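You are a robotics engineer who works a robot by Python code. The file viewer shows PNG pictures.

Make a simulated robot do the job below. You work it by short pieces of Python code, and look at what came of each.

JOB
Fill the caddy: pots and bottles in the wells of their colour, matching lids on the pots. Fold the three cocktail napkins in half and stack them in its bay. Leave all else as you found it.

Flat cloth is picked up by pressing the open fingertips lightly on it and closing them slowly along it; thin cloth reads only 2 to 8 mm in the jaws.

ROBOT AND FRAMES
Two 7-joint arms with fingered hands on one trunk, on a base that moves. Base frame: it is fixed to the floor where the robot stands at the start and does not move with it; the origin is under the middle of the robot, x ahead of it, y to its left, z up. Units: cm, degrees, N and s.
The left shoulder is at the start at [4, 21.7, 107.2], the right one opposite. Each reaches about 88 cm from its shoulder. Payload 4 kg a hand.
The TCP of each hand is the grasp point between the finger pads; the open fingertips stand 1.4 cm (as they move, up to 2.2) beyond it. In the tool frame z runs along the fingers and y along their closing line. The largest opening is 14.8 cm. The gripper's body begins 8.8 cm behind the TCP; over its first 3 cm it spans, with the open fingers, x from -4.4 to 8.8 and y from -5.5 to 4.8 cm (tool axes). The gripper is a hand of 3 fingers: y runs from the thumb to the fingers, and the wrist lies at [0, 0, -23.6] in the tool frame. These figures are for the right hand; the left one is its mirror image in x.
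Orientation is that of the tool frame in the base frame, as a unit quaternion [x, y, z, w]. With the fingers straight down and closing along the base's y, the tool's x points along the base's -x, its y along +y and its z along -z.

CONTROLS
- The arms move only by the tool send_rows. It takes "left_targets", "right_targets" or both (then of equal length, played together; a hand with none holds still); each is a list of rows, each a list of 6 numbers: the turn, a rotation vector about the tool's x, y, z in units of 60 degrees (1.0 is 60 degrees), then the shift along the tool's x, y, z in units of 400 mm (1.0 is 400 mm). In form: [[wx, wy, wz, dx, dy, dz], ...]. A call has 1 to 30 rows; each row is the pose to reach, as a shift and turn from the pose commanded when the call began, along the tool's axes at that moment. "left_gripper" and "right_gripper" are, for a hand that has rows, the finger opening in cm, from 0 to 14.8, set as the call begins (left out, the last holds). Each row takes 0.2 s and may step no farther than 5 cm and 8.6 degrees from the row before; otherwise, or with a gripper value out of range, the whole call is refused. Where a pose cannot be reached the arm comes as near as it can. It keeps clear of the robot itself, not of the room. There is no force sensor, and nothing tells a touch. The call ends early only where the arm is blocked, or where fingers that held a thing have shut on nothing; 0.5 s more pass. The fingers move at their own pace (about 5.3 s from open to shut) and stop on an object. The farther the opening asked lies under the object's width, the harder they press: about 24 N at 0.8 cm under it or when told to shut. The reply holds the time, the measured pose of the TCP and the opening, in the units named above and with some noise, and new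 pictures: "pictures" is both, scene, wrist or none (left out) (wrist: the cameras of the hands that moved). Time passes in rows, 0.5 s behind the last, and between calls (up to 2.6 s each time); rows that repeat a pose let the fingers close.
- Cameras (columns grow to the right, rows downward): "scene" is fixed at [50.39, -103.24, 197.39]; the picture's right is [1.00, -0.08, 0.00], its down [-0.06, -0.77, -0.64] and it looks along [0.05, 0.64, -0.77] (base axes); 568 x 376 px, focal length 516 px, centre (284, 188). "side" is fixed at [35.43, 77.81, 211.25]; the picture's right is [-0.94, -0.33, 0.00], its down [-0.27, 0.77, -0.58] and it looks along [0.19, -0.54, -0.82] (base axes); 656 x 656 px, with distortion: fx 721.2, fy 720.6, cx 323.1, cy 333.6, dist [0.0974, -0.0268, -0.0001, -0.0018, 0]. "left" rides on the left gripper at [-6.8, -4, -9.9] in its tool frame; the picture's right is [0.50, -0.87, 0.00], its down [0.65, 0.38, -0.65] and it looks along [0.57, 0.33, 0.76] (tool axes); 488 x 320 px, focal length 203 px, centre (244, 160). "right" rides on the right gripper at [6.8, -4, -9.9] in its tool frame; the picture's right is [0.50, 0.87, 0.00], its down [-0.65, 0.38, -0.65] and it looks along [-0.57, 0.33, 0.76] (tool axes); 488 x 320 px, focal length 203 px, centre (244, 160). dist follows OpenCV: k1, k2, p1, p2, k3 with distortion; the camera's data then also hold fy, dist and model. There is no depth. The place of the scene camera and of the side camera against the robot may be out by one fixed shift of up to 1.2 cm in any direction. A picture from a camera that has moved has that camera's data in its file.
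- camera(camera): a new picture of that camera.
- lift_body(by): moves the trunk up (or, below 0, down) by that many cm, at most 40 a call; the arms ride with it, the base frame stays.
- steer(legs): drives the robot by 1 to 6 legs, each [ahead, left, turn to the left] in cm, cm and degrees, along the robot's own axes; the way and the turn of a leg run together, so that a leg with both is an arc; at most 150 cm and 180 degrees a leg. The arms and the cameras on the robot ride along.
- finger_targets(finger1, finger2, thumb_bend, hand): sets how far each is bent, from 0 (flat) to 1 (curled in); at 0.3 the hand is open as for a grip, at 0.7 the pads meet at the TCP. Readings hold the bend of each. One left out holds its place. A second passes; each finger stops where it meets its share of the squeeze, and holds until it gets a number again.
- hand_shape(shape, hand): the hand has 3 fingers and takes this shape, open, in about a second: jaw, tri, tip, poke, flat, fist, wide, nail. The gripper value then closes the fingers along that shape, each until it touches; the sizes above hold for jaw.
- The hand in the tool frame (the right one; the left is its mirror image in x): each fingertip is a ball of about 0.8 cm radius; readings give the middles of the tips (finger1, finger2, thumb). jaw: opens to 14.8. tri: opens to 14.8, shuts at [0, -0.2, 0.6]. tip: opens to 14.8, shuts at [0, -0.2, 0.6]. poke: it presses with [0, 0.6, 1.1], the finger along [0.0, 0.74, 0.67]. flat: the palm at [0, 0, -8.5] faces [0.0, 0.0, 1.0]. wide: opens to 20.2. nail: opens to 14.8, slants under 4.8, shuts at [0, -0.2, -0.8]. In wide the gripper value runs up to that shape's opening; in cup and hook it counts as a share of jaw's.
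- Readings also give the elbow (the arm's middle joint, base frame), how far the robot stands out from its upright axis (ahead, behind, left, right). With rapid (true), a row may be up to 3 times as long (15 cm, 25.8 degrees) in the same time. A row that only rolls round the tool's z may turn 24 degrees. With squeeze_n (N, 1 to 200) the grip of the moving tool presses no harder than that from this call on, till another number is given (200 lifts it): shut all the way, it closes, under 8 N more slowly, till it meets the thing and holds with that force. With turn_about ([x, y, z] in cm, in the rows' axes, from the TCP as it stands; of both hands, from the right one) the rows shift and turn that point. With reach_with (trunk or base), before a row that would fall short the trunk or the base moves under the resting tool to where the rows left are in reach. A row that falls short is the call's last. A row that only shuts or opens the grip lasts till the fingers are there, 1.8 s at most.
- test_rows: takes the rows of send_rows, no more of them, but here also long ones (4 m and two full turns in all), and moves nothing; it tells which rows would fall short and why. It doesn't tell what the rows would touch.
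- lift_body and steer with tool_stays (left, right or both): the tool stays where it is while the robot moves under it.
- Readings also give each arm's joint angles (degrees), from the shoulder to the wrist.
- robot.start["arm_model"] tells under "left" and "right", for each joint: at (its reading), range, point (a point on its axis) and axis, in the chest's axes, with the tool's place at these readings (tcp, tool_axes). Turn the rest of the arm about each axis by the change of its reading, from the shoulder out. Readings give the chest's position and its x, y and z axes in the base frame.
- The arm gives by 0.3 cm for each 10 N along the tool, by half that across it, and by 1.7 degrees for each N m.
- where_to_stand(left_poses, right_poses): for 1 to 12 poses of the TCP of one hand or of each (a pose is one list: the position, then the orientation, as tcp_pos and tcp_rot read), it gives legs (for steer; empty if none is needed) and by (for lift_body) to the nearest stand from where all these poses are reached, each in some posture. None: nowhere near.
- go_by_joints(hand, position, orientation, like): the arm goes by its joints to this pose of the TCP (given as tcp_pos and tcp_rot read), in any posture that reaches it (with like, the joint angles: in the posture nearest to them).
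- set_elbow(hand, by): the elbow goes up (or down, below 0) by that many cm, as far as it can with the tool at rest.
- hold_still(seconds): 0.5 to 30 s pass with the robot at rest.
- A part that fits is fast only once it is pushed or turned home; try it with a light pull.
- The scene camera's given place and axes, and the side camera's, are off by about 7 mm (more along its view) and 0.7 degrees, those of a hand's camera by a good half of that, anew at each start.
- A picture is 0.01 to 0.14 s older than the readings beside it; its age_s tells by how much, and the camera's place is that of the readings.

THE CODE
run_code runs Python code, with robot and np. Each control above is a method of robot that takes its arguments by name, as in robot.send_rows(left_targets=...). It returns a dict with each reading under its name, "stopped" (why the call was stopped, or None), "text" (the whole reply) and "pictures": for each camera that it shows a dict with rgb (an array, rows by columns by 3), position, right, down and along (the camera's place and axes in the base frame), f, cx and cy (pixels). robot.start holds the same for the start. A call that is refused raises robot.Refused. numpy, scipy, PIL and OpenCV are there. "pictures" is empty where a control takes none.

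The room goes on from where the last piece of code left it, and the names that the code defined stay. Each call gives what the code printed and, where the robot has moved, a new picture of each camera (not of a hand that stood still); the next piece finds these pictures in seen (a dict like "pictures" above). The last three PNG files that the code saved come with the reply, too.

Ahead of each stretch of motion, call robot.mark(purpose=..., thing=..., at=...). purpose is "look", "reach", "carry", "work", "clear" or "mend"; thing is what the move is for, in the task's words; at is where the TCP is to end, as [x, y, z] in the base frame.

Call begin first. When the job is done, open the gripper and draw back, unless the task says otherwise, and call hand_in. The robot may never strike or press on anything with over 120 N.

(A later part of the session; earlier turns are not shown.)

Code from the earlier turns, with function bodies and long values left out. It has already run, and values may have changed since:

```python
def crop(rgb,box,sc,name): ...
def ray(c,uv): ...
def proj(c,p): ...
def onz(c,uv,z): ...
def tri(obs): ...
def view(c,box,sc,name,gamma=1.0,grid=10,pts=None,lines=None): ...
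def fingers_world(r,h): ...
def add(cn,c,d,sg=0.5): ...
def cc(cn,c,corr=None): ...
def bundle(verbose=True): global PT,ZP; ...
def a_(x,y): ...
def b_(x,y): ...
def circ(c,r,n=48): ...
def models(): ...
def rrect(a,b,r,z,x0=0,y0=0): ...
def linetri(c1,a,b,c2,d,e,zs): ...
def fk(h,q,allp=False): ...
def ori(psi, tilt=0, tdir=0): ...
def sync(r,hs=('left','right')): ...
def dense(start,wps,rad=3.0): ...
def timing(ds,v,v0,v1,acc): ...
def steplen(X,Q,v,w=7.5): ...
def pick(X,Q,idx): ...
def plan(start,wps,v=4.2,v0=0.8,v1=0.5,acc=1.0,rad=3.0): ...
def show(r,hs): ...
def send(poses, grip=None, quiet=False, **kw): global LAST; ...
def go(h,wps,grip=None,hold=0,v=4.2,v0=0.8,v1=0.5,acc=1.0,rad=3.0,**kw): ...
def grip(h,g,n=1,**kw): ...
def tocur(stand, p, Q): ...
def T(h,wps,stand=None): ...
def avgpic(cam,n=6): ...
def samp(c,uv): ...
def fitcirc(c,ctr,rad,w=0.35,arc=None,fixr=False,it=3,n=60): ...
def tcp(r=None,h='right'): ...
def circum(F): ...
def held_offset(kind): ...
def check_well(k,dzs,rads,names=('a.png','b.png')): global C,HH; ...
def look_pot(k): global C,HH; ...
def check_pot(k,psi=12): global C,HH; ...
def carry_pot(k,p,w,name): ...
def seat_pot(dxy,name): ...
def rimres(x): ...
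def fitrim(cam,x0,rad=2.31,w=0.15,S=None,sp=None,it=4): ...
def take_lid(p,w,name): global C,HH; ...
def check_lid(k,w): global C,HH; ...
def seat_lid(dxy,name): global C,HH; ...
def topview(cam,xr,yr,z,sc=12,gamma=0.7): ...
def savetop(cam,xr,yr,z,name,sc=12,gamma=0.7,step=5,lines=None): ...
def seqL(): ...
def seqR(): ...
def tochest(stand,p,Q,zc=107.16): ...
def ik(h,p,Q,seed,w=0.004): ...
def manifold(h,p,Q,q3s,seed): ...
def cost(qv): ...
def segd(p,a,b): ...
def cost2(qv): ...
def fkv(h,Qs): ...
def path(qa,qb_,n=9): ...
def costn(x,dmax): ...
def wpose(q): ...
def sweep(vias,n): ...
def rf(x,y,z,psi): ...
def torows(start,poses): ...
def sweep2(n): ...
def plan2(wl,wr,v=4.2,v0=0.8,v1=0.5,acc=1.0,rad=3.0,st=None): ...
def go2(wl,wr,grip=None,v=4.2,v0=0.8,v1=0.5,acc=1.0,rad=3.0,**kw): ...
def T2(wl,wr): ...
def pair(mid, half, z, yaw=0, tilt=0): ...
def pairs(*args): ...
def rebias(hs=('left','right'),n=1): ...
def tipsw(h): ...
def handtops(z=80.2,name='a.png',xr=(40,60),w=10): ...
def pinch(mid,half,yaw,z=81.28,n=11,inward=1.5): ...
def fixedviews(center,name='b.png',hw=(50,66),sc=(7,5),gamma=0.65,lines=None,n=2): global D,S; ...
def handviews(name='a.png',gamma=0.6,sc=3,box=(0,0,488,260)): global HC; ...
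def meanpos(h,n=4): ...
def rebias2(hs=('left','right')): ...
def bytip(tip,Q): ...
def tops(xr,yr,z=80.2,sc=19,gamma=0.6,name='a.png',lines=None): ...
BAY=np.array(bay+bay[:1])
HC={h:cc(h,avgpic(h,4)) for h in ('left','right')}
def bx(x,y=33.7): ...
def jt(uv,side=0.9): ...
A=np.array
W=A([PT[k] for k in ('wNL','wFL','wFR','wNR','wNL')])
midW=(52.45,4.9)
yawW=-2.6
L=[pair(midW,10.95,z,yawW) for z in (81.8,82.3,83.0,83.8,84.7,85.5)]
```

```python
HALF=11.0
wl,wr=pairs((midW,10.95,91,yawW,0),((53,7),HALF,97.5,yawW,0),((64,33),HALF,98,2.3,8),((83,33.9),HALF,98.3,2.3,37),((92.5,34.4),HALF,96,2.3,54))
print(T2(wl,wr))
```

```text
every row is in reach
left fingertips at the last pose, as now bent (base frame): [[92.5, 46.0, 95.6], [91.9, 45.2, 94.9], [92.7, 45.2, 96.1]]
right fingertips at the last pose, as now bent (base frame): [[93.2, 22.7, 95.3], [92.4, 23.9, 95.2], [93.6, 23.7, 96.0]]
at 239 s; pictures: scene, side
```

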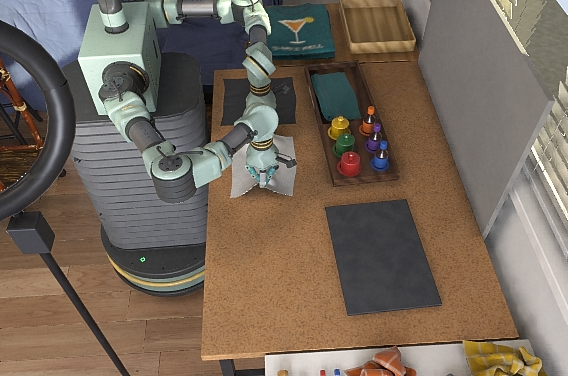

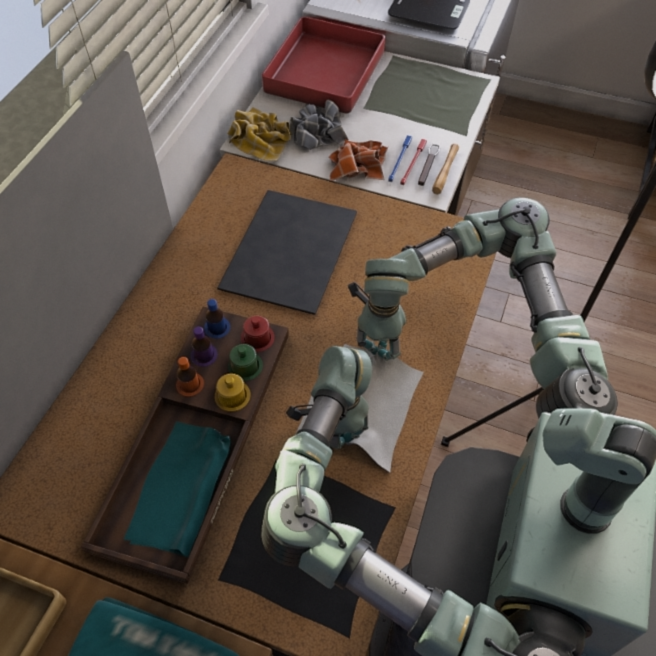

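```python
robot.mark(purpose='carry',thing='white napkin',at=[92.5,34.4,96])
r=go2(wl,wr,v=3.2,v0=0.8,v1=0.5,acc=0.5,rad=3.5)
fixedviews((88,33.5,88),lines=[BAY]); handviews(box=(0,40,488,320))
```

```text
t=246.2 left tcp [91.95 45.47 96.08] err [-0.11  0.08  0.08] 0.2deg open 0.0 bend [0.7, 0.71, 0.7] q [94.9, 20.4, -94.1, 64.4, -147.9, 65.3, 13.2] stop=None
t=246.2 right tcp [92.98 23.41 96.03] err [0.04 0.   0.03] 0.2deg open 0.19 bend [0.71, 0.71, 0.7] q [93.7, 9.7, -91.9, 54.6, -146.4, 63.6, 9.7] stop=None
at 246 s; pictures: scene, right, left, side, b.png, a.png
```

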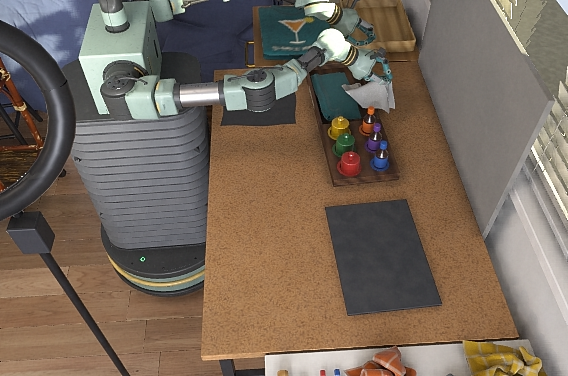

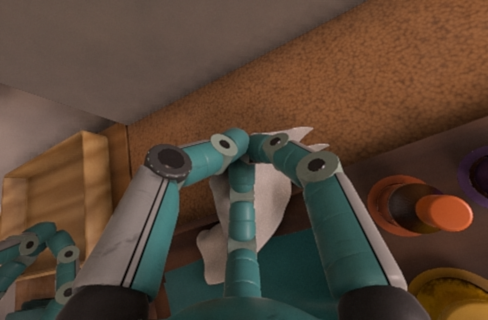

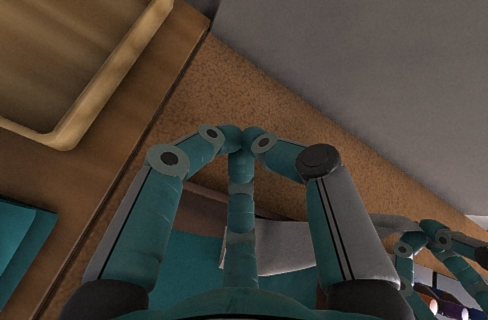

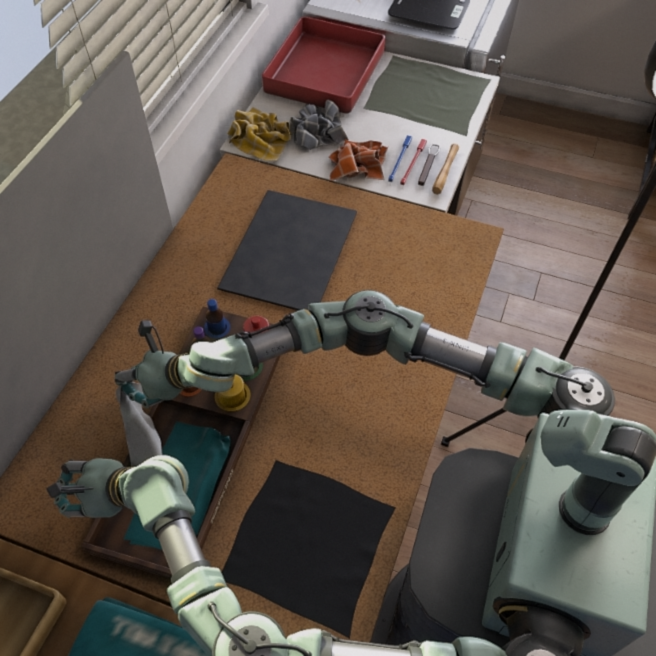

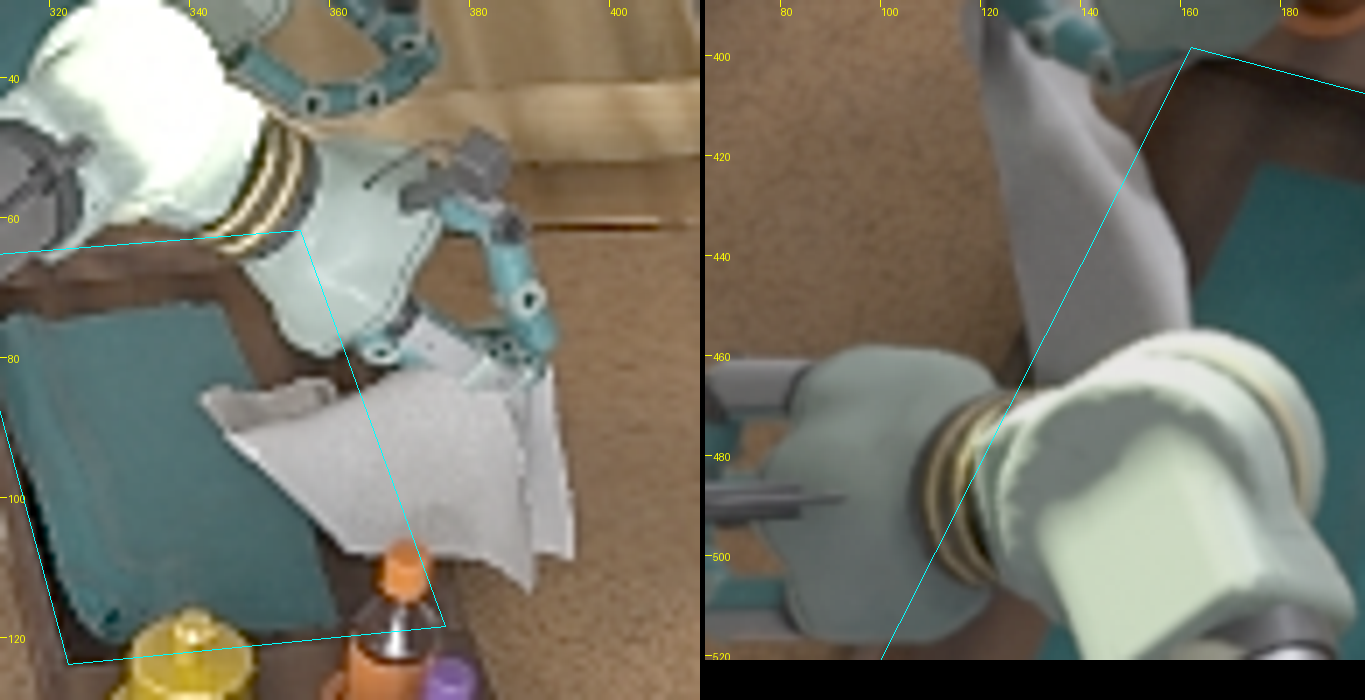

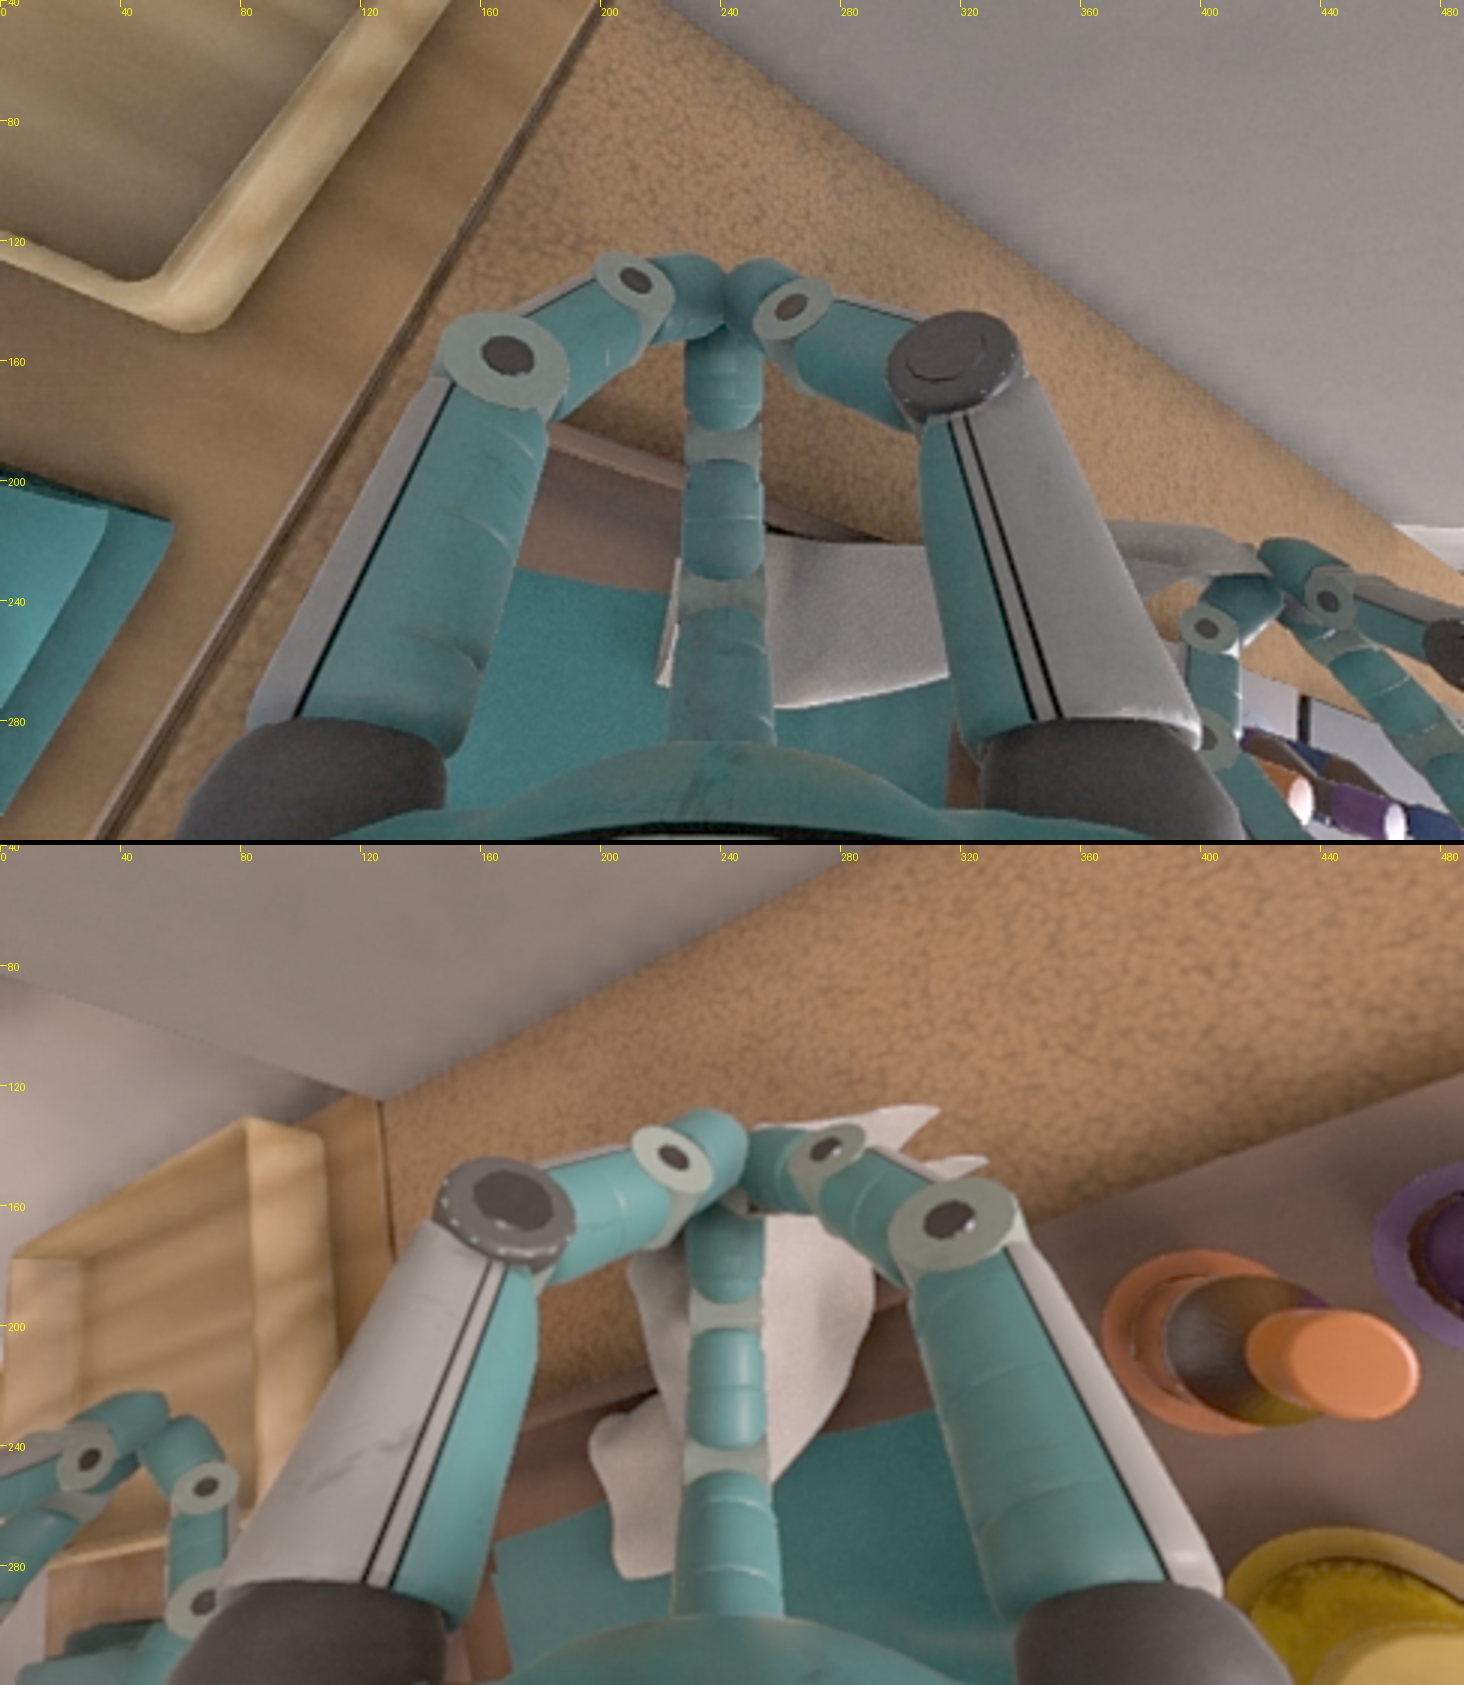

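```python
S=cc('scene',avgpic('scene',4)); D=cc('side',avgpic('side',3))
view(S,(330,65,405,125),14,'a.png',1.0,grid=5)
view(HC['left'],(190,190,440,300),6,'b.png',0.7,grid=10)
view(HC['right'],(150,110,350,310),6,'c.png',0.7,grid=10)
Lc,Rc=HC['left'],HC['right']
print(tri([(S,A([341.5,86])),(Rc,A([207,284.])),(Lc,A([219,268.]))]))
print(tri([(S,A([360,84.])),(Rc,A([197,240.])),(Lc,A([225,226.]))]))
print(tri([(S,A([395,108.5])),(Rc,A([313,128.]))]))
print(tri([(S,A([388.5,113.5])),(Rc,A([329,145.]))]))
```

```text
(array([81.97, 38.29, 81.84]), [array([ 0. , -0.3]), array([ 1., -0.]), array([-0.2, -0.3])])
(array([87.77, 39.04, 81.51]), [array([-2.6,  0. ]), array([-0.2,  0.5]), array([ 4. , -6.5])])
(array([95.6 , 18.72, 87.2 ]), [array([-0.1,  0. ]), array([-0.1, -0.3])])
(array([93.61, 17.9 , 86.01]), [array([ 0.3, -0. ]), array([0.2, 0.9])])
at 246 s; pictures: a.png, b.png, c.png
```

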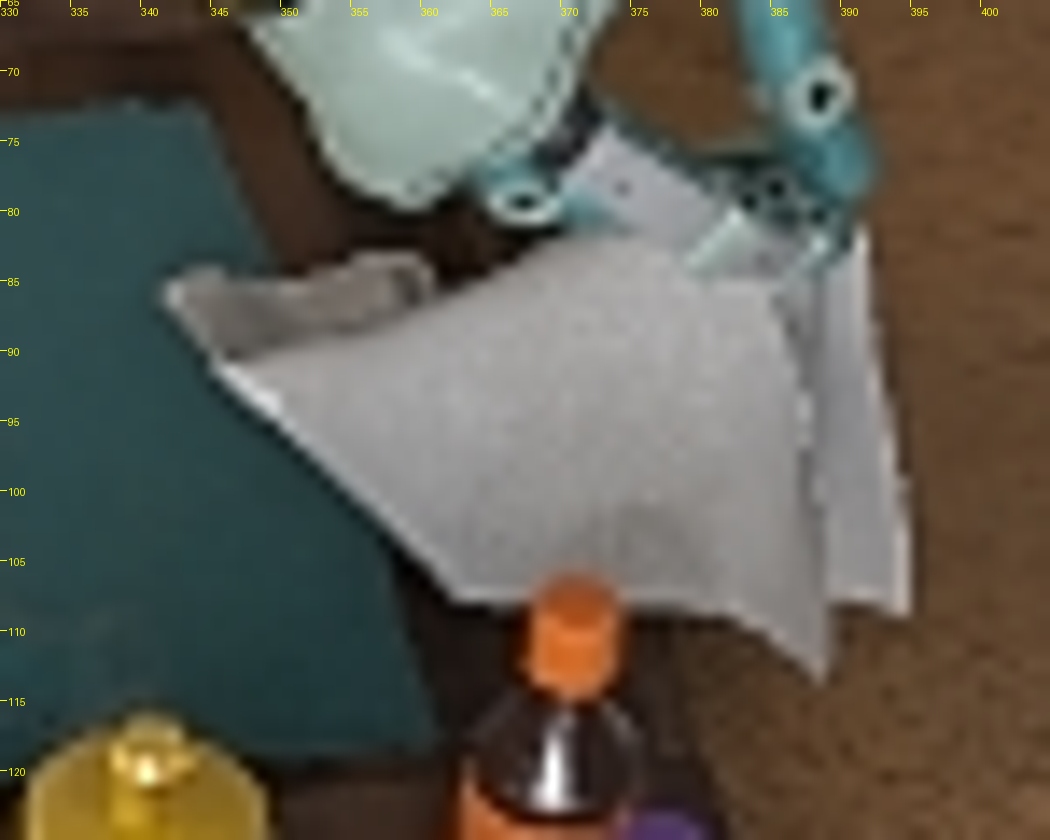

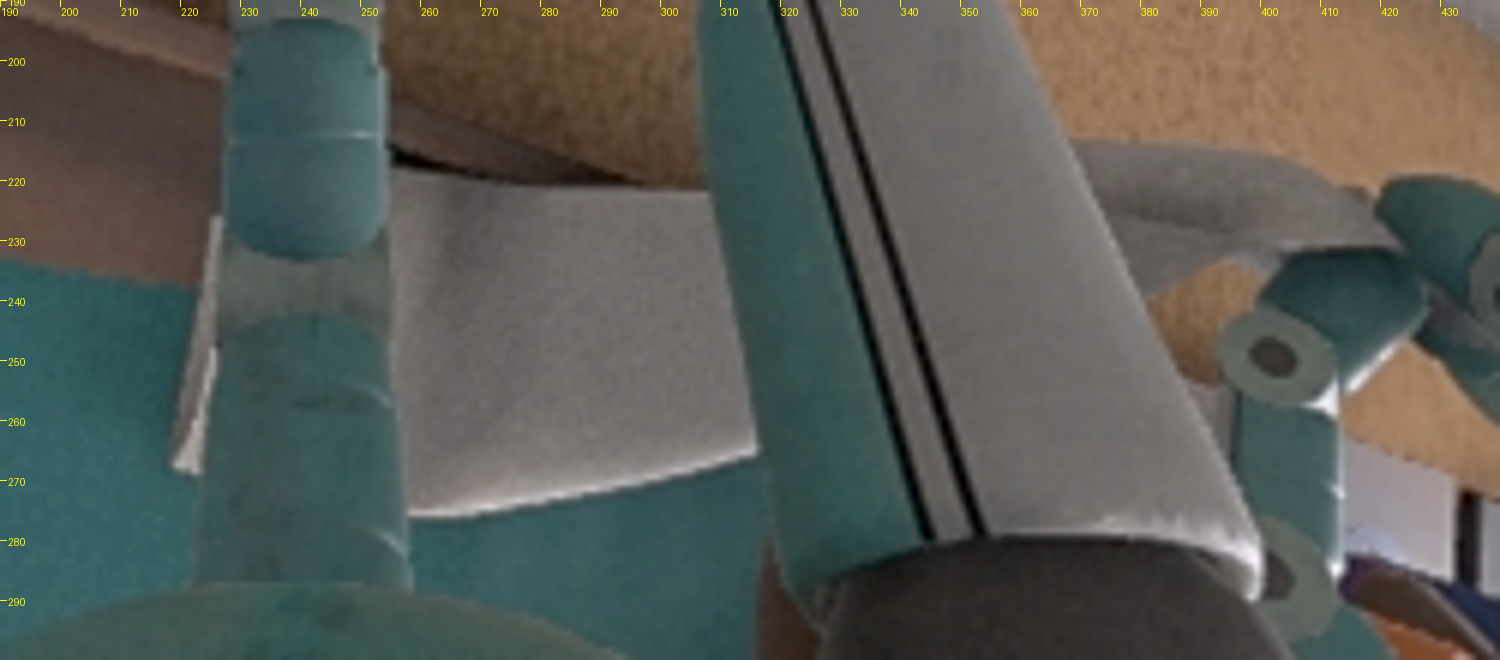

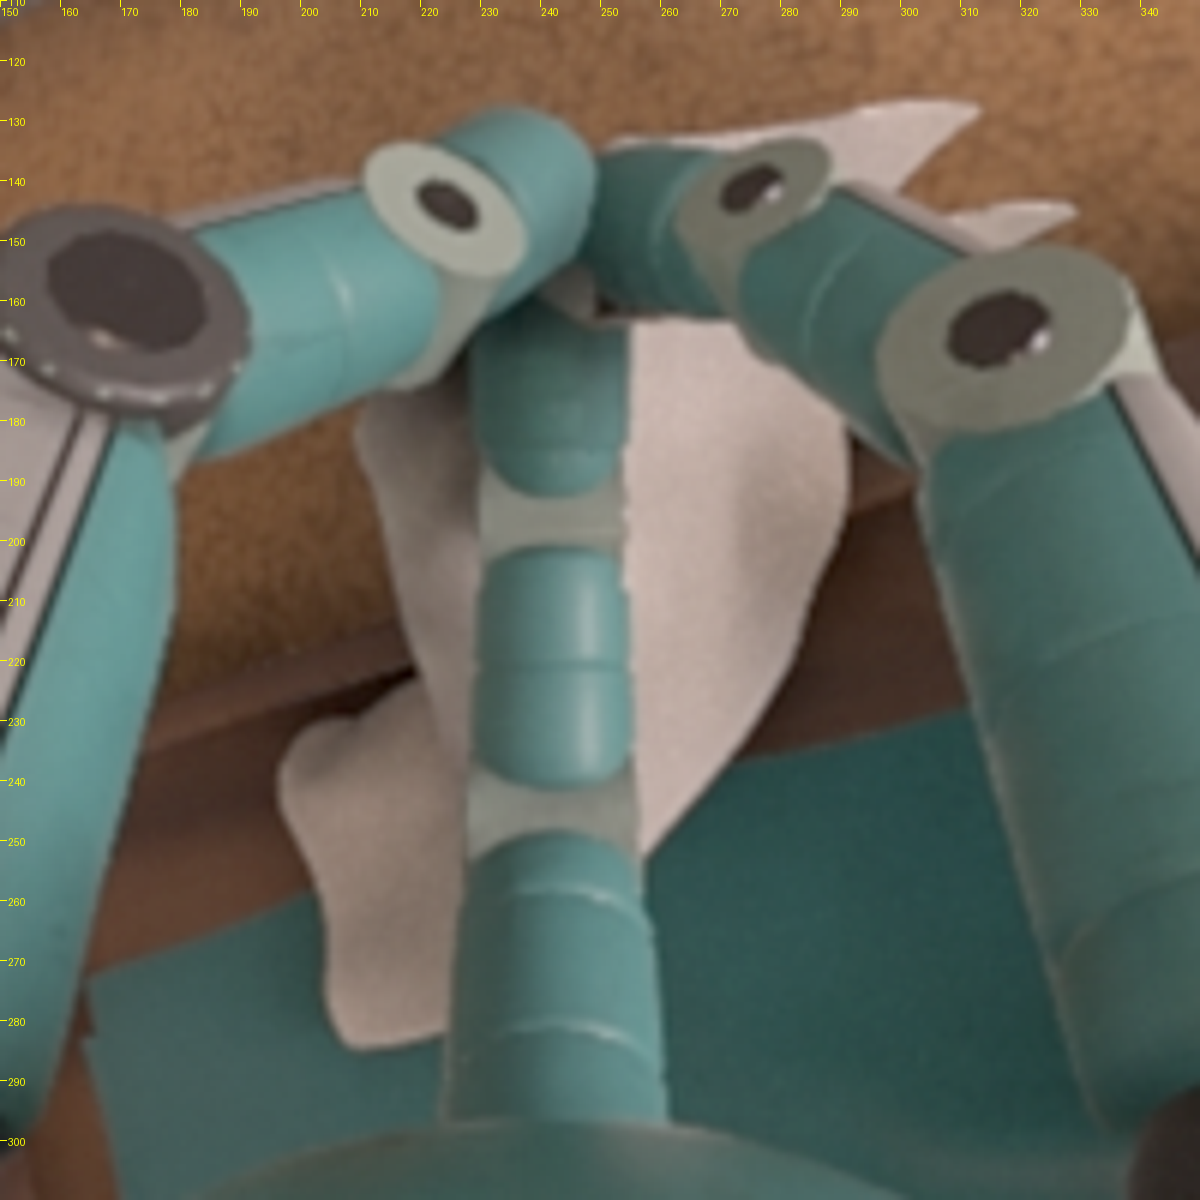

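```python
wr=[(A([90,28,104]),ori(122,50,2)),(A([84,29,111]),ori(122,45,2)),(A([70,23,113]),ori(120,42,0)),(A([58,10,114]),ori(120,40,0))]
wl=[(A([84,50,100]),ori(65,40,0)),(A([74,51,100]),ori(72,35,-25)),(A([65,46,99]),ori(82,45,-65)),(A([58,34,97]),ori(90,60,-90))]
print(T2(wl,wr))
for k,v in robot.start['arm_model']['left'].items(): print(k,v)
```

```text
every row is in reach
left fingertips at the last pose, as now bent (base frame): [[57.6, 33.7, 96.1], [57.5, 33.4, 97.4], [58.7, 33.5, 96.7]]
right fingertips at the last pose, as now bent (base frame): [[57.9, 9.5, 113.1], [57.3, 10.7, 113.3], [58.7, 10.3, 113.8]]
at [113.13, 15.0, -96.05, 76.73, -107.56, 116.8, -67.51]
range [[-66.0, 170.0], [-23.0, 147.0], [-147.0, 147.0], [2.0, 144.0], [-164.0, 164.0], [-164.0, 164.0], [-172.0, 172.0]]
point [[3.52, 14.78, 0.08], [3.52, 21.79, 0.07], [13.23, 24.63, 4.27], [36.73, 28.38, 14.08], [43.35, 22.02, 16.04], [52.31, 5.48, 17.82], [52.35, 5.47, 12.32]]
axis [[0.0, -1.0, 0.0013], [-0.397, 0.0012, 0.9178], [-0.8865, -0.2593, -0.3832], [0.3698, 0.1007, -0.9237], [-0.4742, 0.8754, -0.0944], [0.3259, 0.8019, 0.5007], [-0.0086, 0.0028, 1.0]]
slides [False, False, False, False, False, False, False]
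tcp [52.51, 5.42, -5.74]
tool_axes [[-1.0, -0.0014, -0.0086], [-0.0014, 1.0, -0.0028], [0.0086, -0.0028, -1.0]]
at 246 s; pictures: scene, side
```

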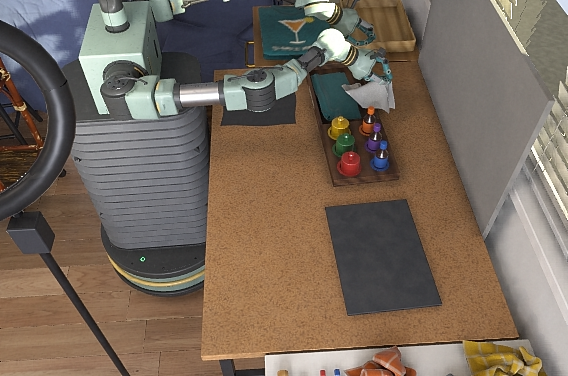

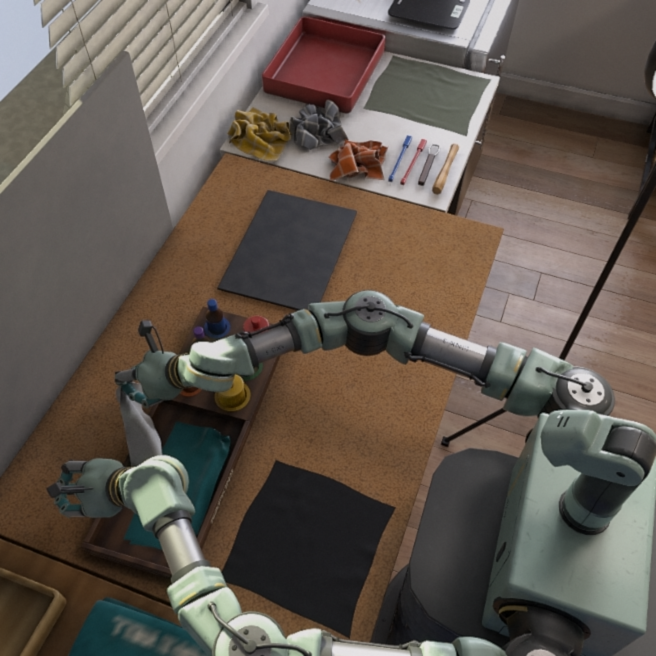

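```python
robot.mark(purpose='mend',thing='white napkin',at=[58,10,114])
r=send(plan2(wl,wr,3.0,0.6,0.5,0.5,4.0),{'left':6.0})
fixedviews((58,10,100),hw=(70,80),sc=(5,4),gamma=0.8); handviews(box=(0,0,488,320),sc=2)
```

```text
t=251.4 left tcp [57.88 34.01 97.07] err [-0.12  0.01  0.07] 0.2deg open 6.05 bend [0.54, 0.54, 0.54] q [73.8, 45.7, -63.2, 109.4, -82.3, 65.4, 36.7] stop=None
t=251.4 right tcp [ 57.9    9.99 113.98] err [-0.1  -0.01 -0.02] 0.2deg open 0.19 bend [0.71, 0.71, 0.7] q [132.1, 46.7, -89.5, 122.7, -123.9, 111.1, 10.2] stop=None
at 252 s; pictures: scene, right, left, side, b.png, a.png
```

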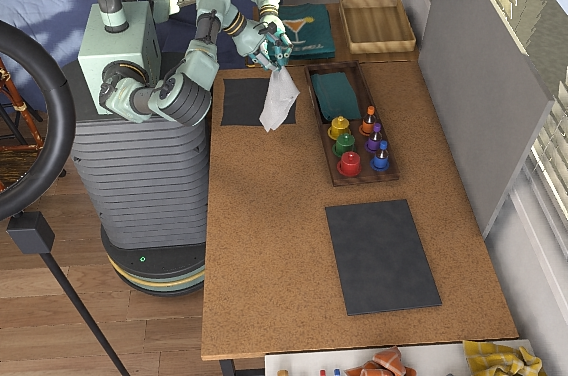

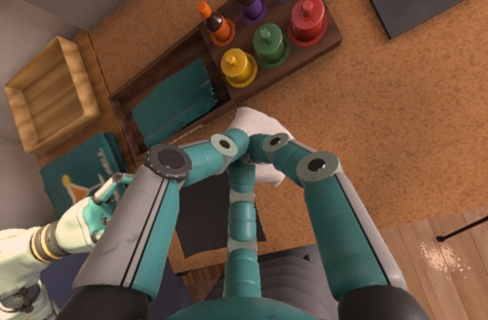

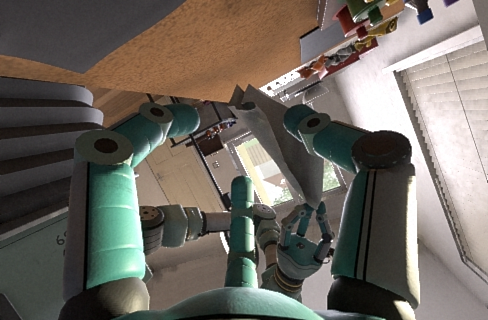

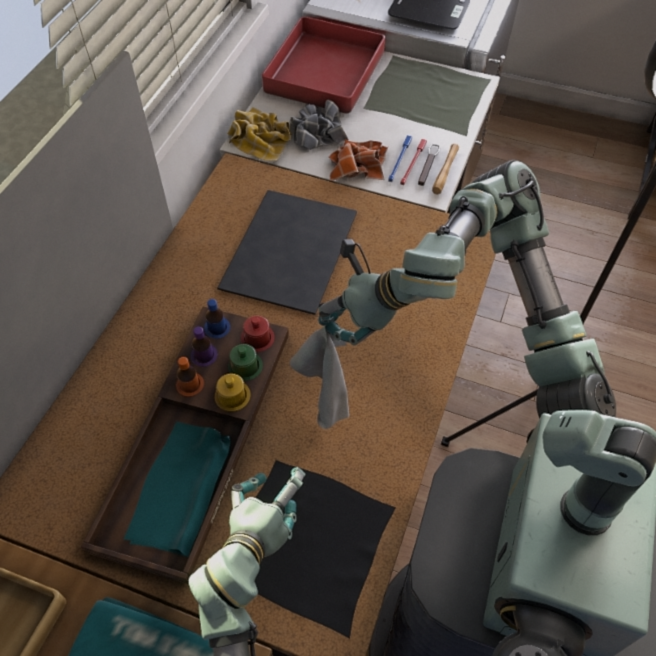

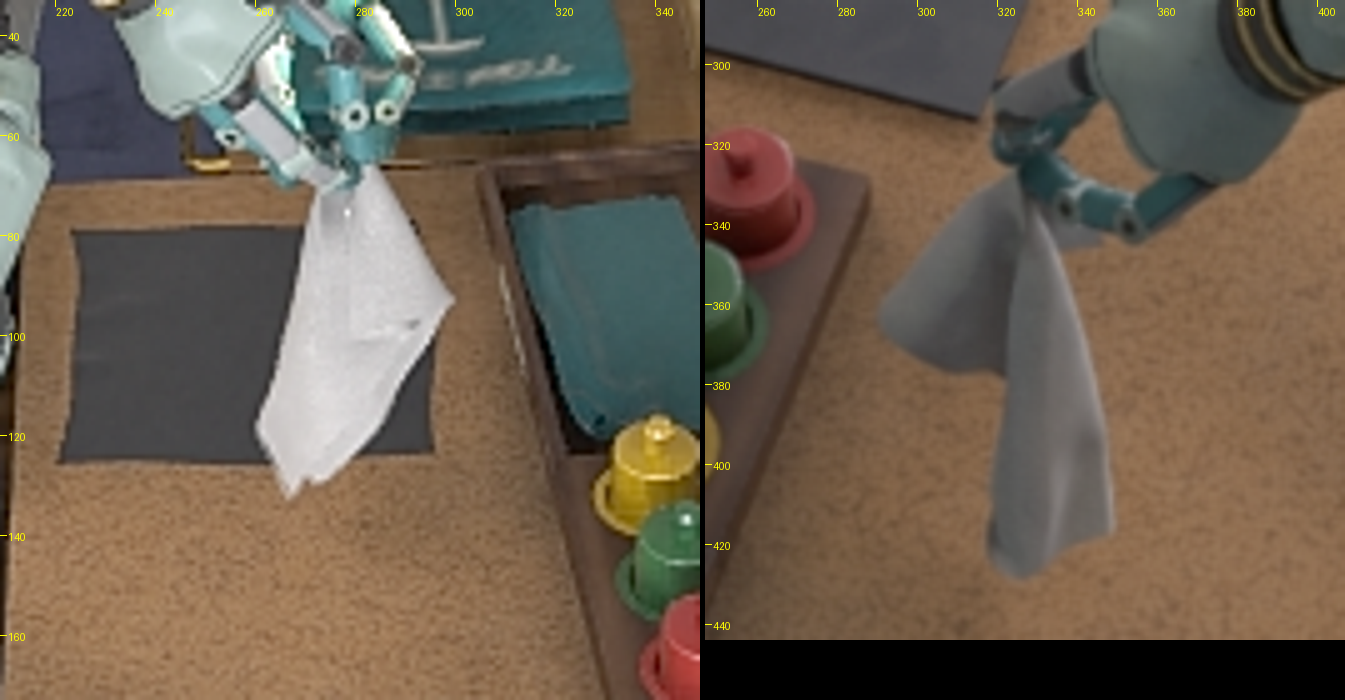

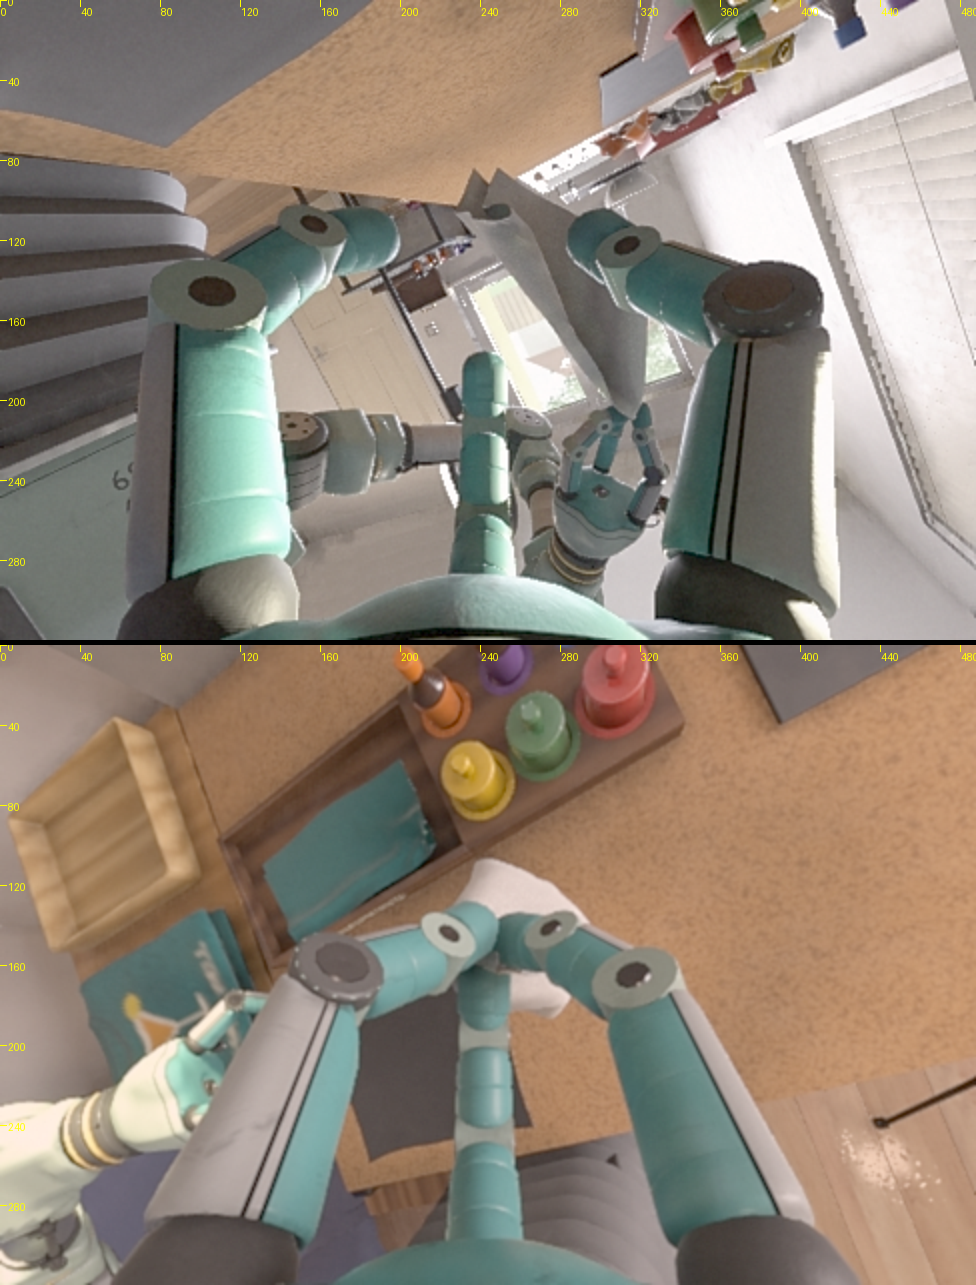

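```python
S=cc('scene',avgpic('scene',4)); D=cc('side',avgpic('side',4)); Lc=cc('left',avgpic('left',4))
view(S,(250,60,310,140),12,'a.png',1.6,grid=5)
view(D,(280,320,360,435),9,'b.png',0.8,grid=5)
view(Lc,(215,70,340,215),7,'c.png',0.7,grid=5)
```

```text
at 252 s; pictures: a.png, b.png, c.png
```

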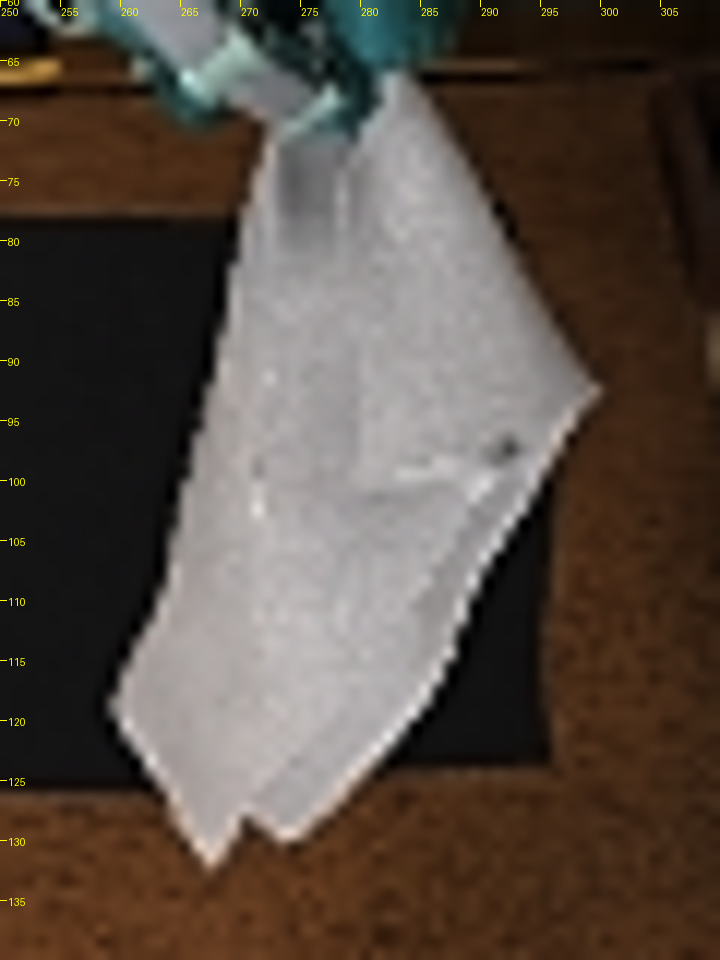

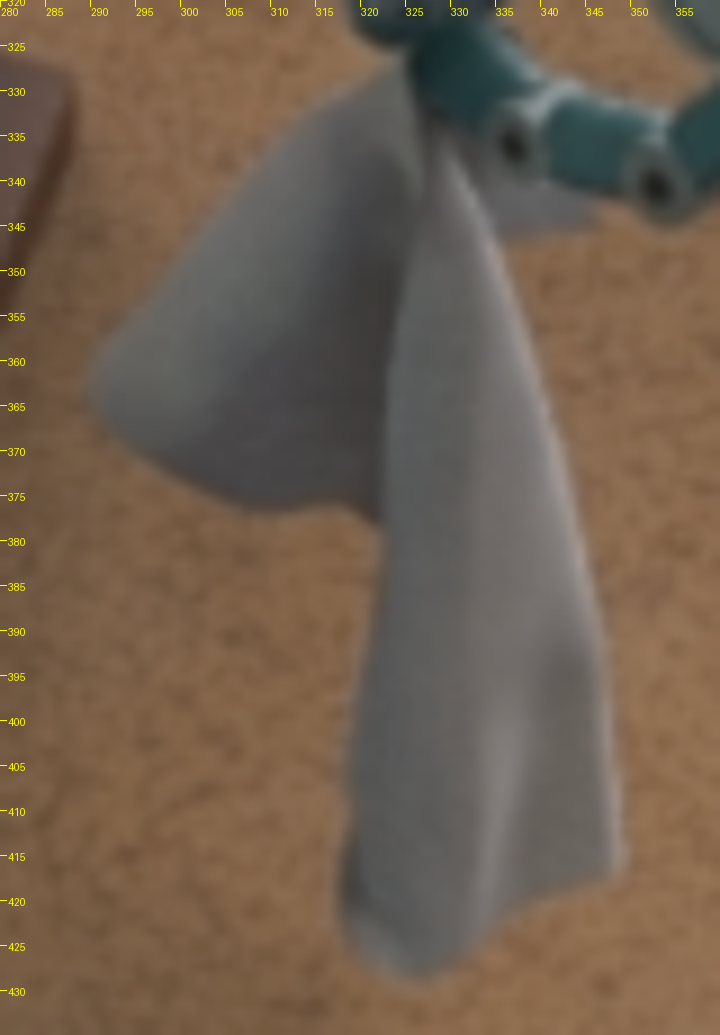

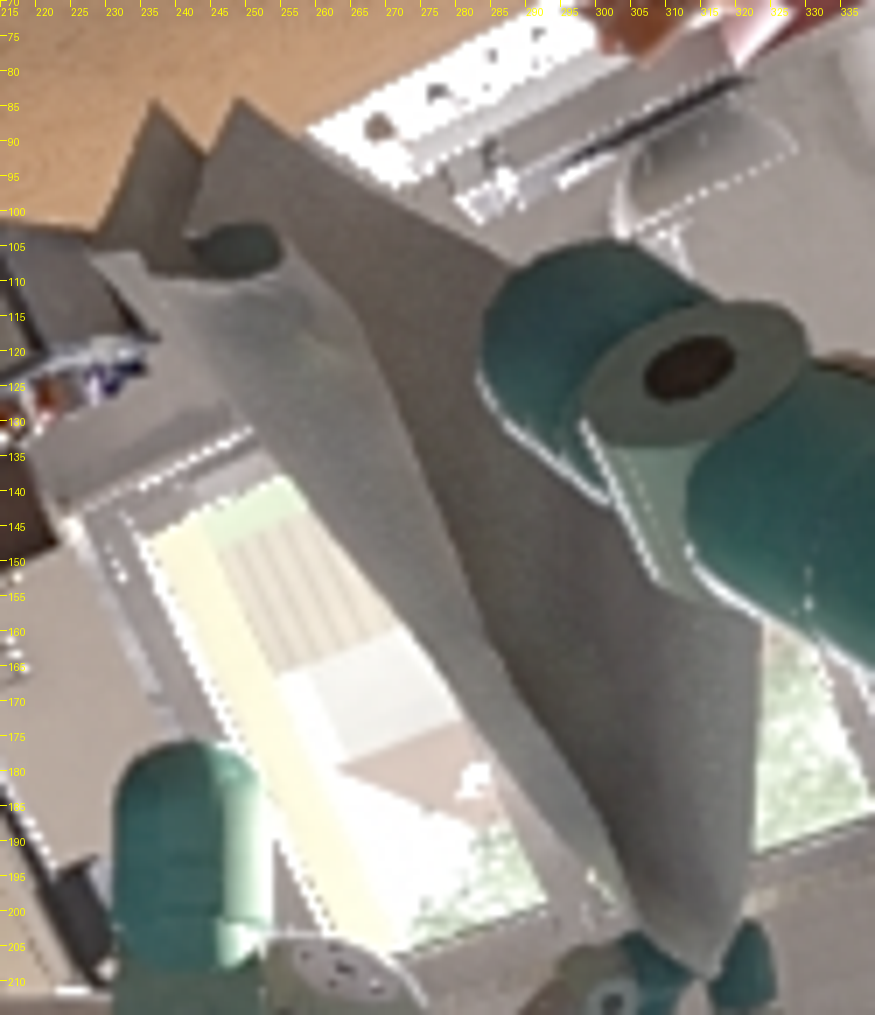

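```python
P={}
P['cA']=tri([(S,A([267.5,132.5])),(Lc,A([237,84.]))]); P['cB']=tri([(S,A([274,130.])),(Lc,A([249.3,83.8]))])
P['eA']=tri([(S,A([259,119.])),(Lc,A([228,106.])),(D,A([349,416.]))])
P['eB']=tri([(Lc,A([255.5,105.5])),(D,A([319.5,424.]))])
P['m']=tri([(Lc,A([241,109.8])),(D,A([333,423.5]))])
P['m2']=tri([(Lc,A([249,109.8])),(D,A([326,428.5]))])
for k,v in P.items(): print(k,v)
# epipolar lines of edge points of the left picture, in the side and scene pictures
pts=[(228,106),(235,106),(236,108.5),(241,109.8),(249,109.8),(254.5,108),(255.5,105),(251,101.8),(246,102.5),(241.5,104.5),(243.5,95),(249.3,84),(229.5,102.5),(233,93),(237,84)]
Ls=[]
for uv in pts:
    o,d=ray(Lc,A(uv,float)); Ls.append([o+d*t for t in (20,36)])
view(D,(300,385,360,440),14,'b.png',0.8,grid=5,lines=[proj(D,A(l)) for l in Ls[:7]])
view(Lc,(220,78,275,125),18,'c.png',0.7,grid=5,pts=pts)
view(S,(250,105,290,140),20,'a.png',1.6,grid=5,lines=[proj(S,A(l)) for l in (Ls[0],Ls[12],Ls[13],Ls[14],Ls[11])])
```

```text
cA (array([54.31, 10.86, 88.05]), [array([0.3, 0. ]), array([-0.4,  0.3])])
cB (array([56.27, 10.77, 89.02]), [array([0.1, 0. ]), array([-0.2,  0.1])])
eA (array([52.1 , 13.97, 91.01]), [array([ 0.5, -0.1]), array([-0.5,  0. ]), array([ 0.4, -0.1])])
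eB (array([56.75, 18.54, 93.39]), [array([-2.4,  0.5]), array([-1.5, -1. ])])
m (array([54.46, 17.36, 92.86]), [array([-1.8,  0.3]), array([-1.1, -0.9])])
m2 (array([55.55, 18.95, 93.46]), [array([-4.1,  0.8]), array([-2.5, -1.8])])
at 252 s; pictures: b.png, c.png, a.png
```

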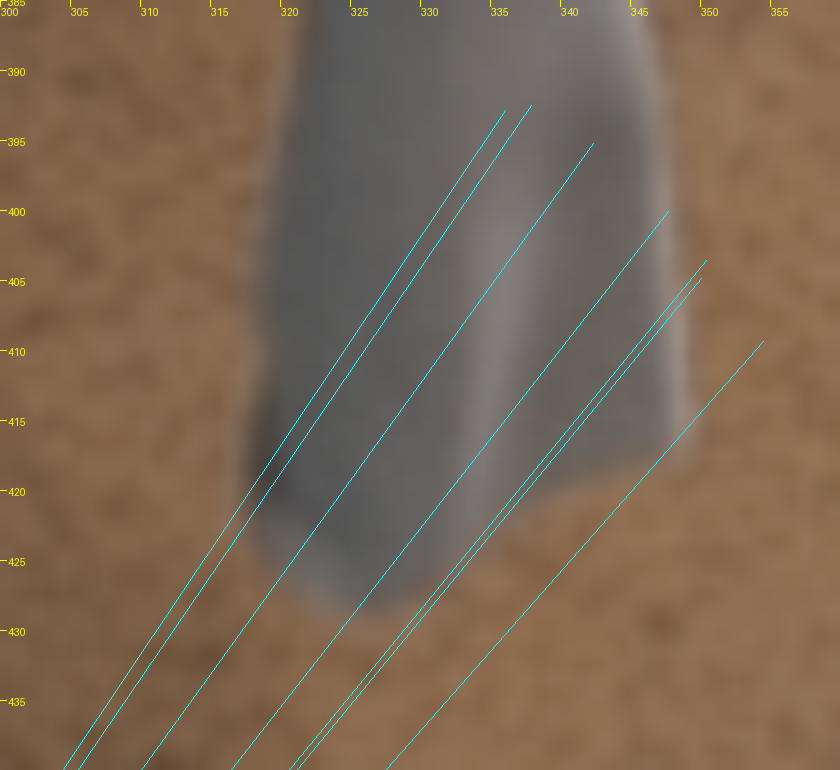

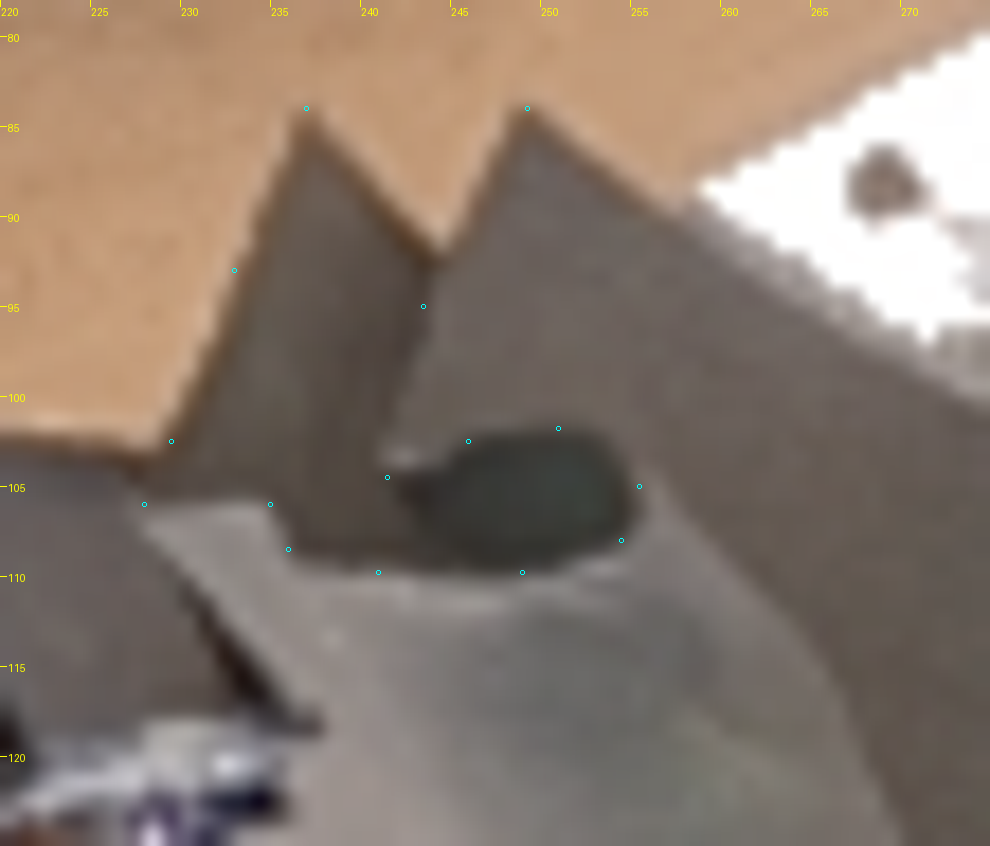

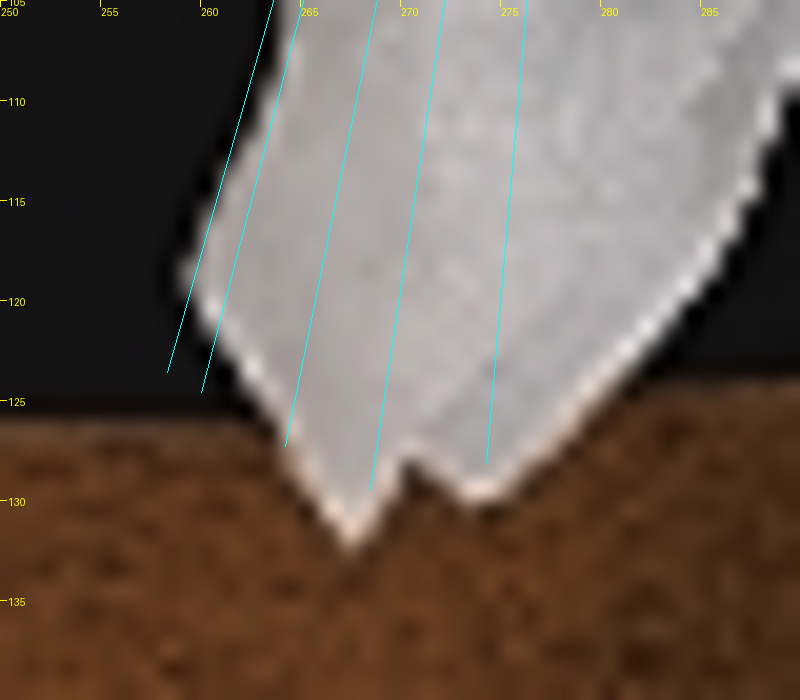

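```python
Qg=ori(90,68,-90); zg=Qg.apply([0,0,1]); print(zg)
G=A([55.4,16.5,94.8])
robot.mark(purpose='mend',thing='white napkin',at=list(G))
r=go('left',[(G-zg*7.0,Qg)],grip=7.0,v=2.5,v0=0.8,v1=0.6)
Lp=Lc
S=cc('scene',avgpic('scene',3)); D=cc('side',avgpic('side',3)); Lc=cc('left',avgpic('left',4))
view(D,(285,350,365,460),8,'b.png',0.8,grid=5,pts=[proj(D,G)])
view(Lc,(130,30,400,260),5,'c.png',0.6,grid=10,pts=[proj(Lc,G),proj(Lc,P['cA'][0]),proj(Lc,P['cB'][0]),proj(Lc,P['eA'][0])])
```

```text
[ 0.   -0.93 -0.37]
t=255.0 left tcp [55.3  22.99 97.4 ] err [-0.1  -0.   -0.02] 0.3deg open 6.91 bend [0.51, 0.51, 0.51] q [70.6, 33.8, -65.0, 114.5, -92.8, 50.6, 55.9] stop=None
at 255 s; pictures: scene, left, side, b.png, c.png
```

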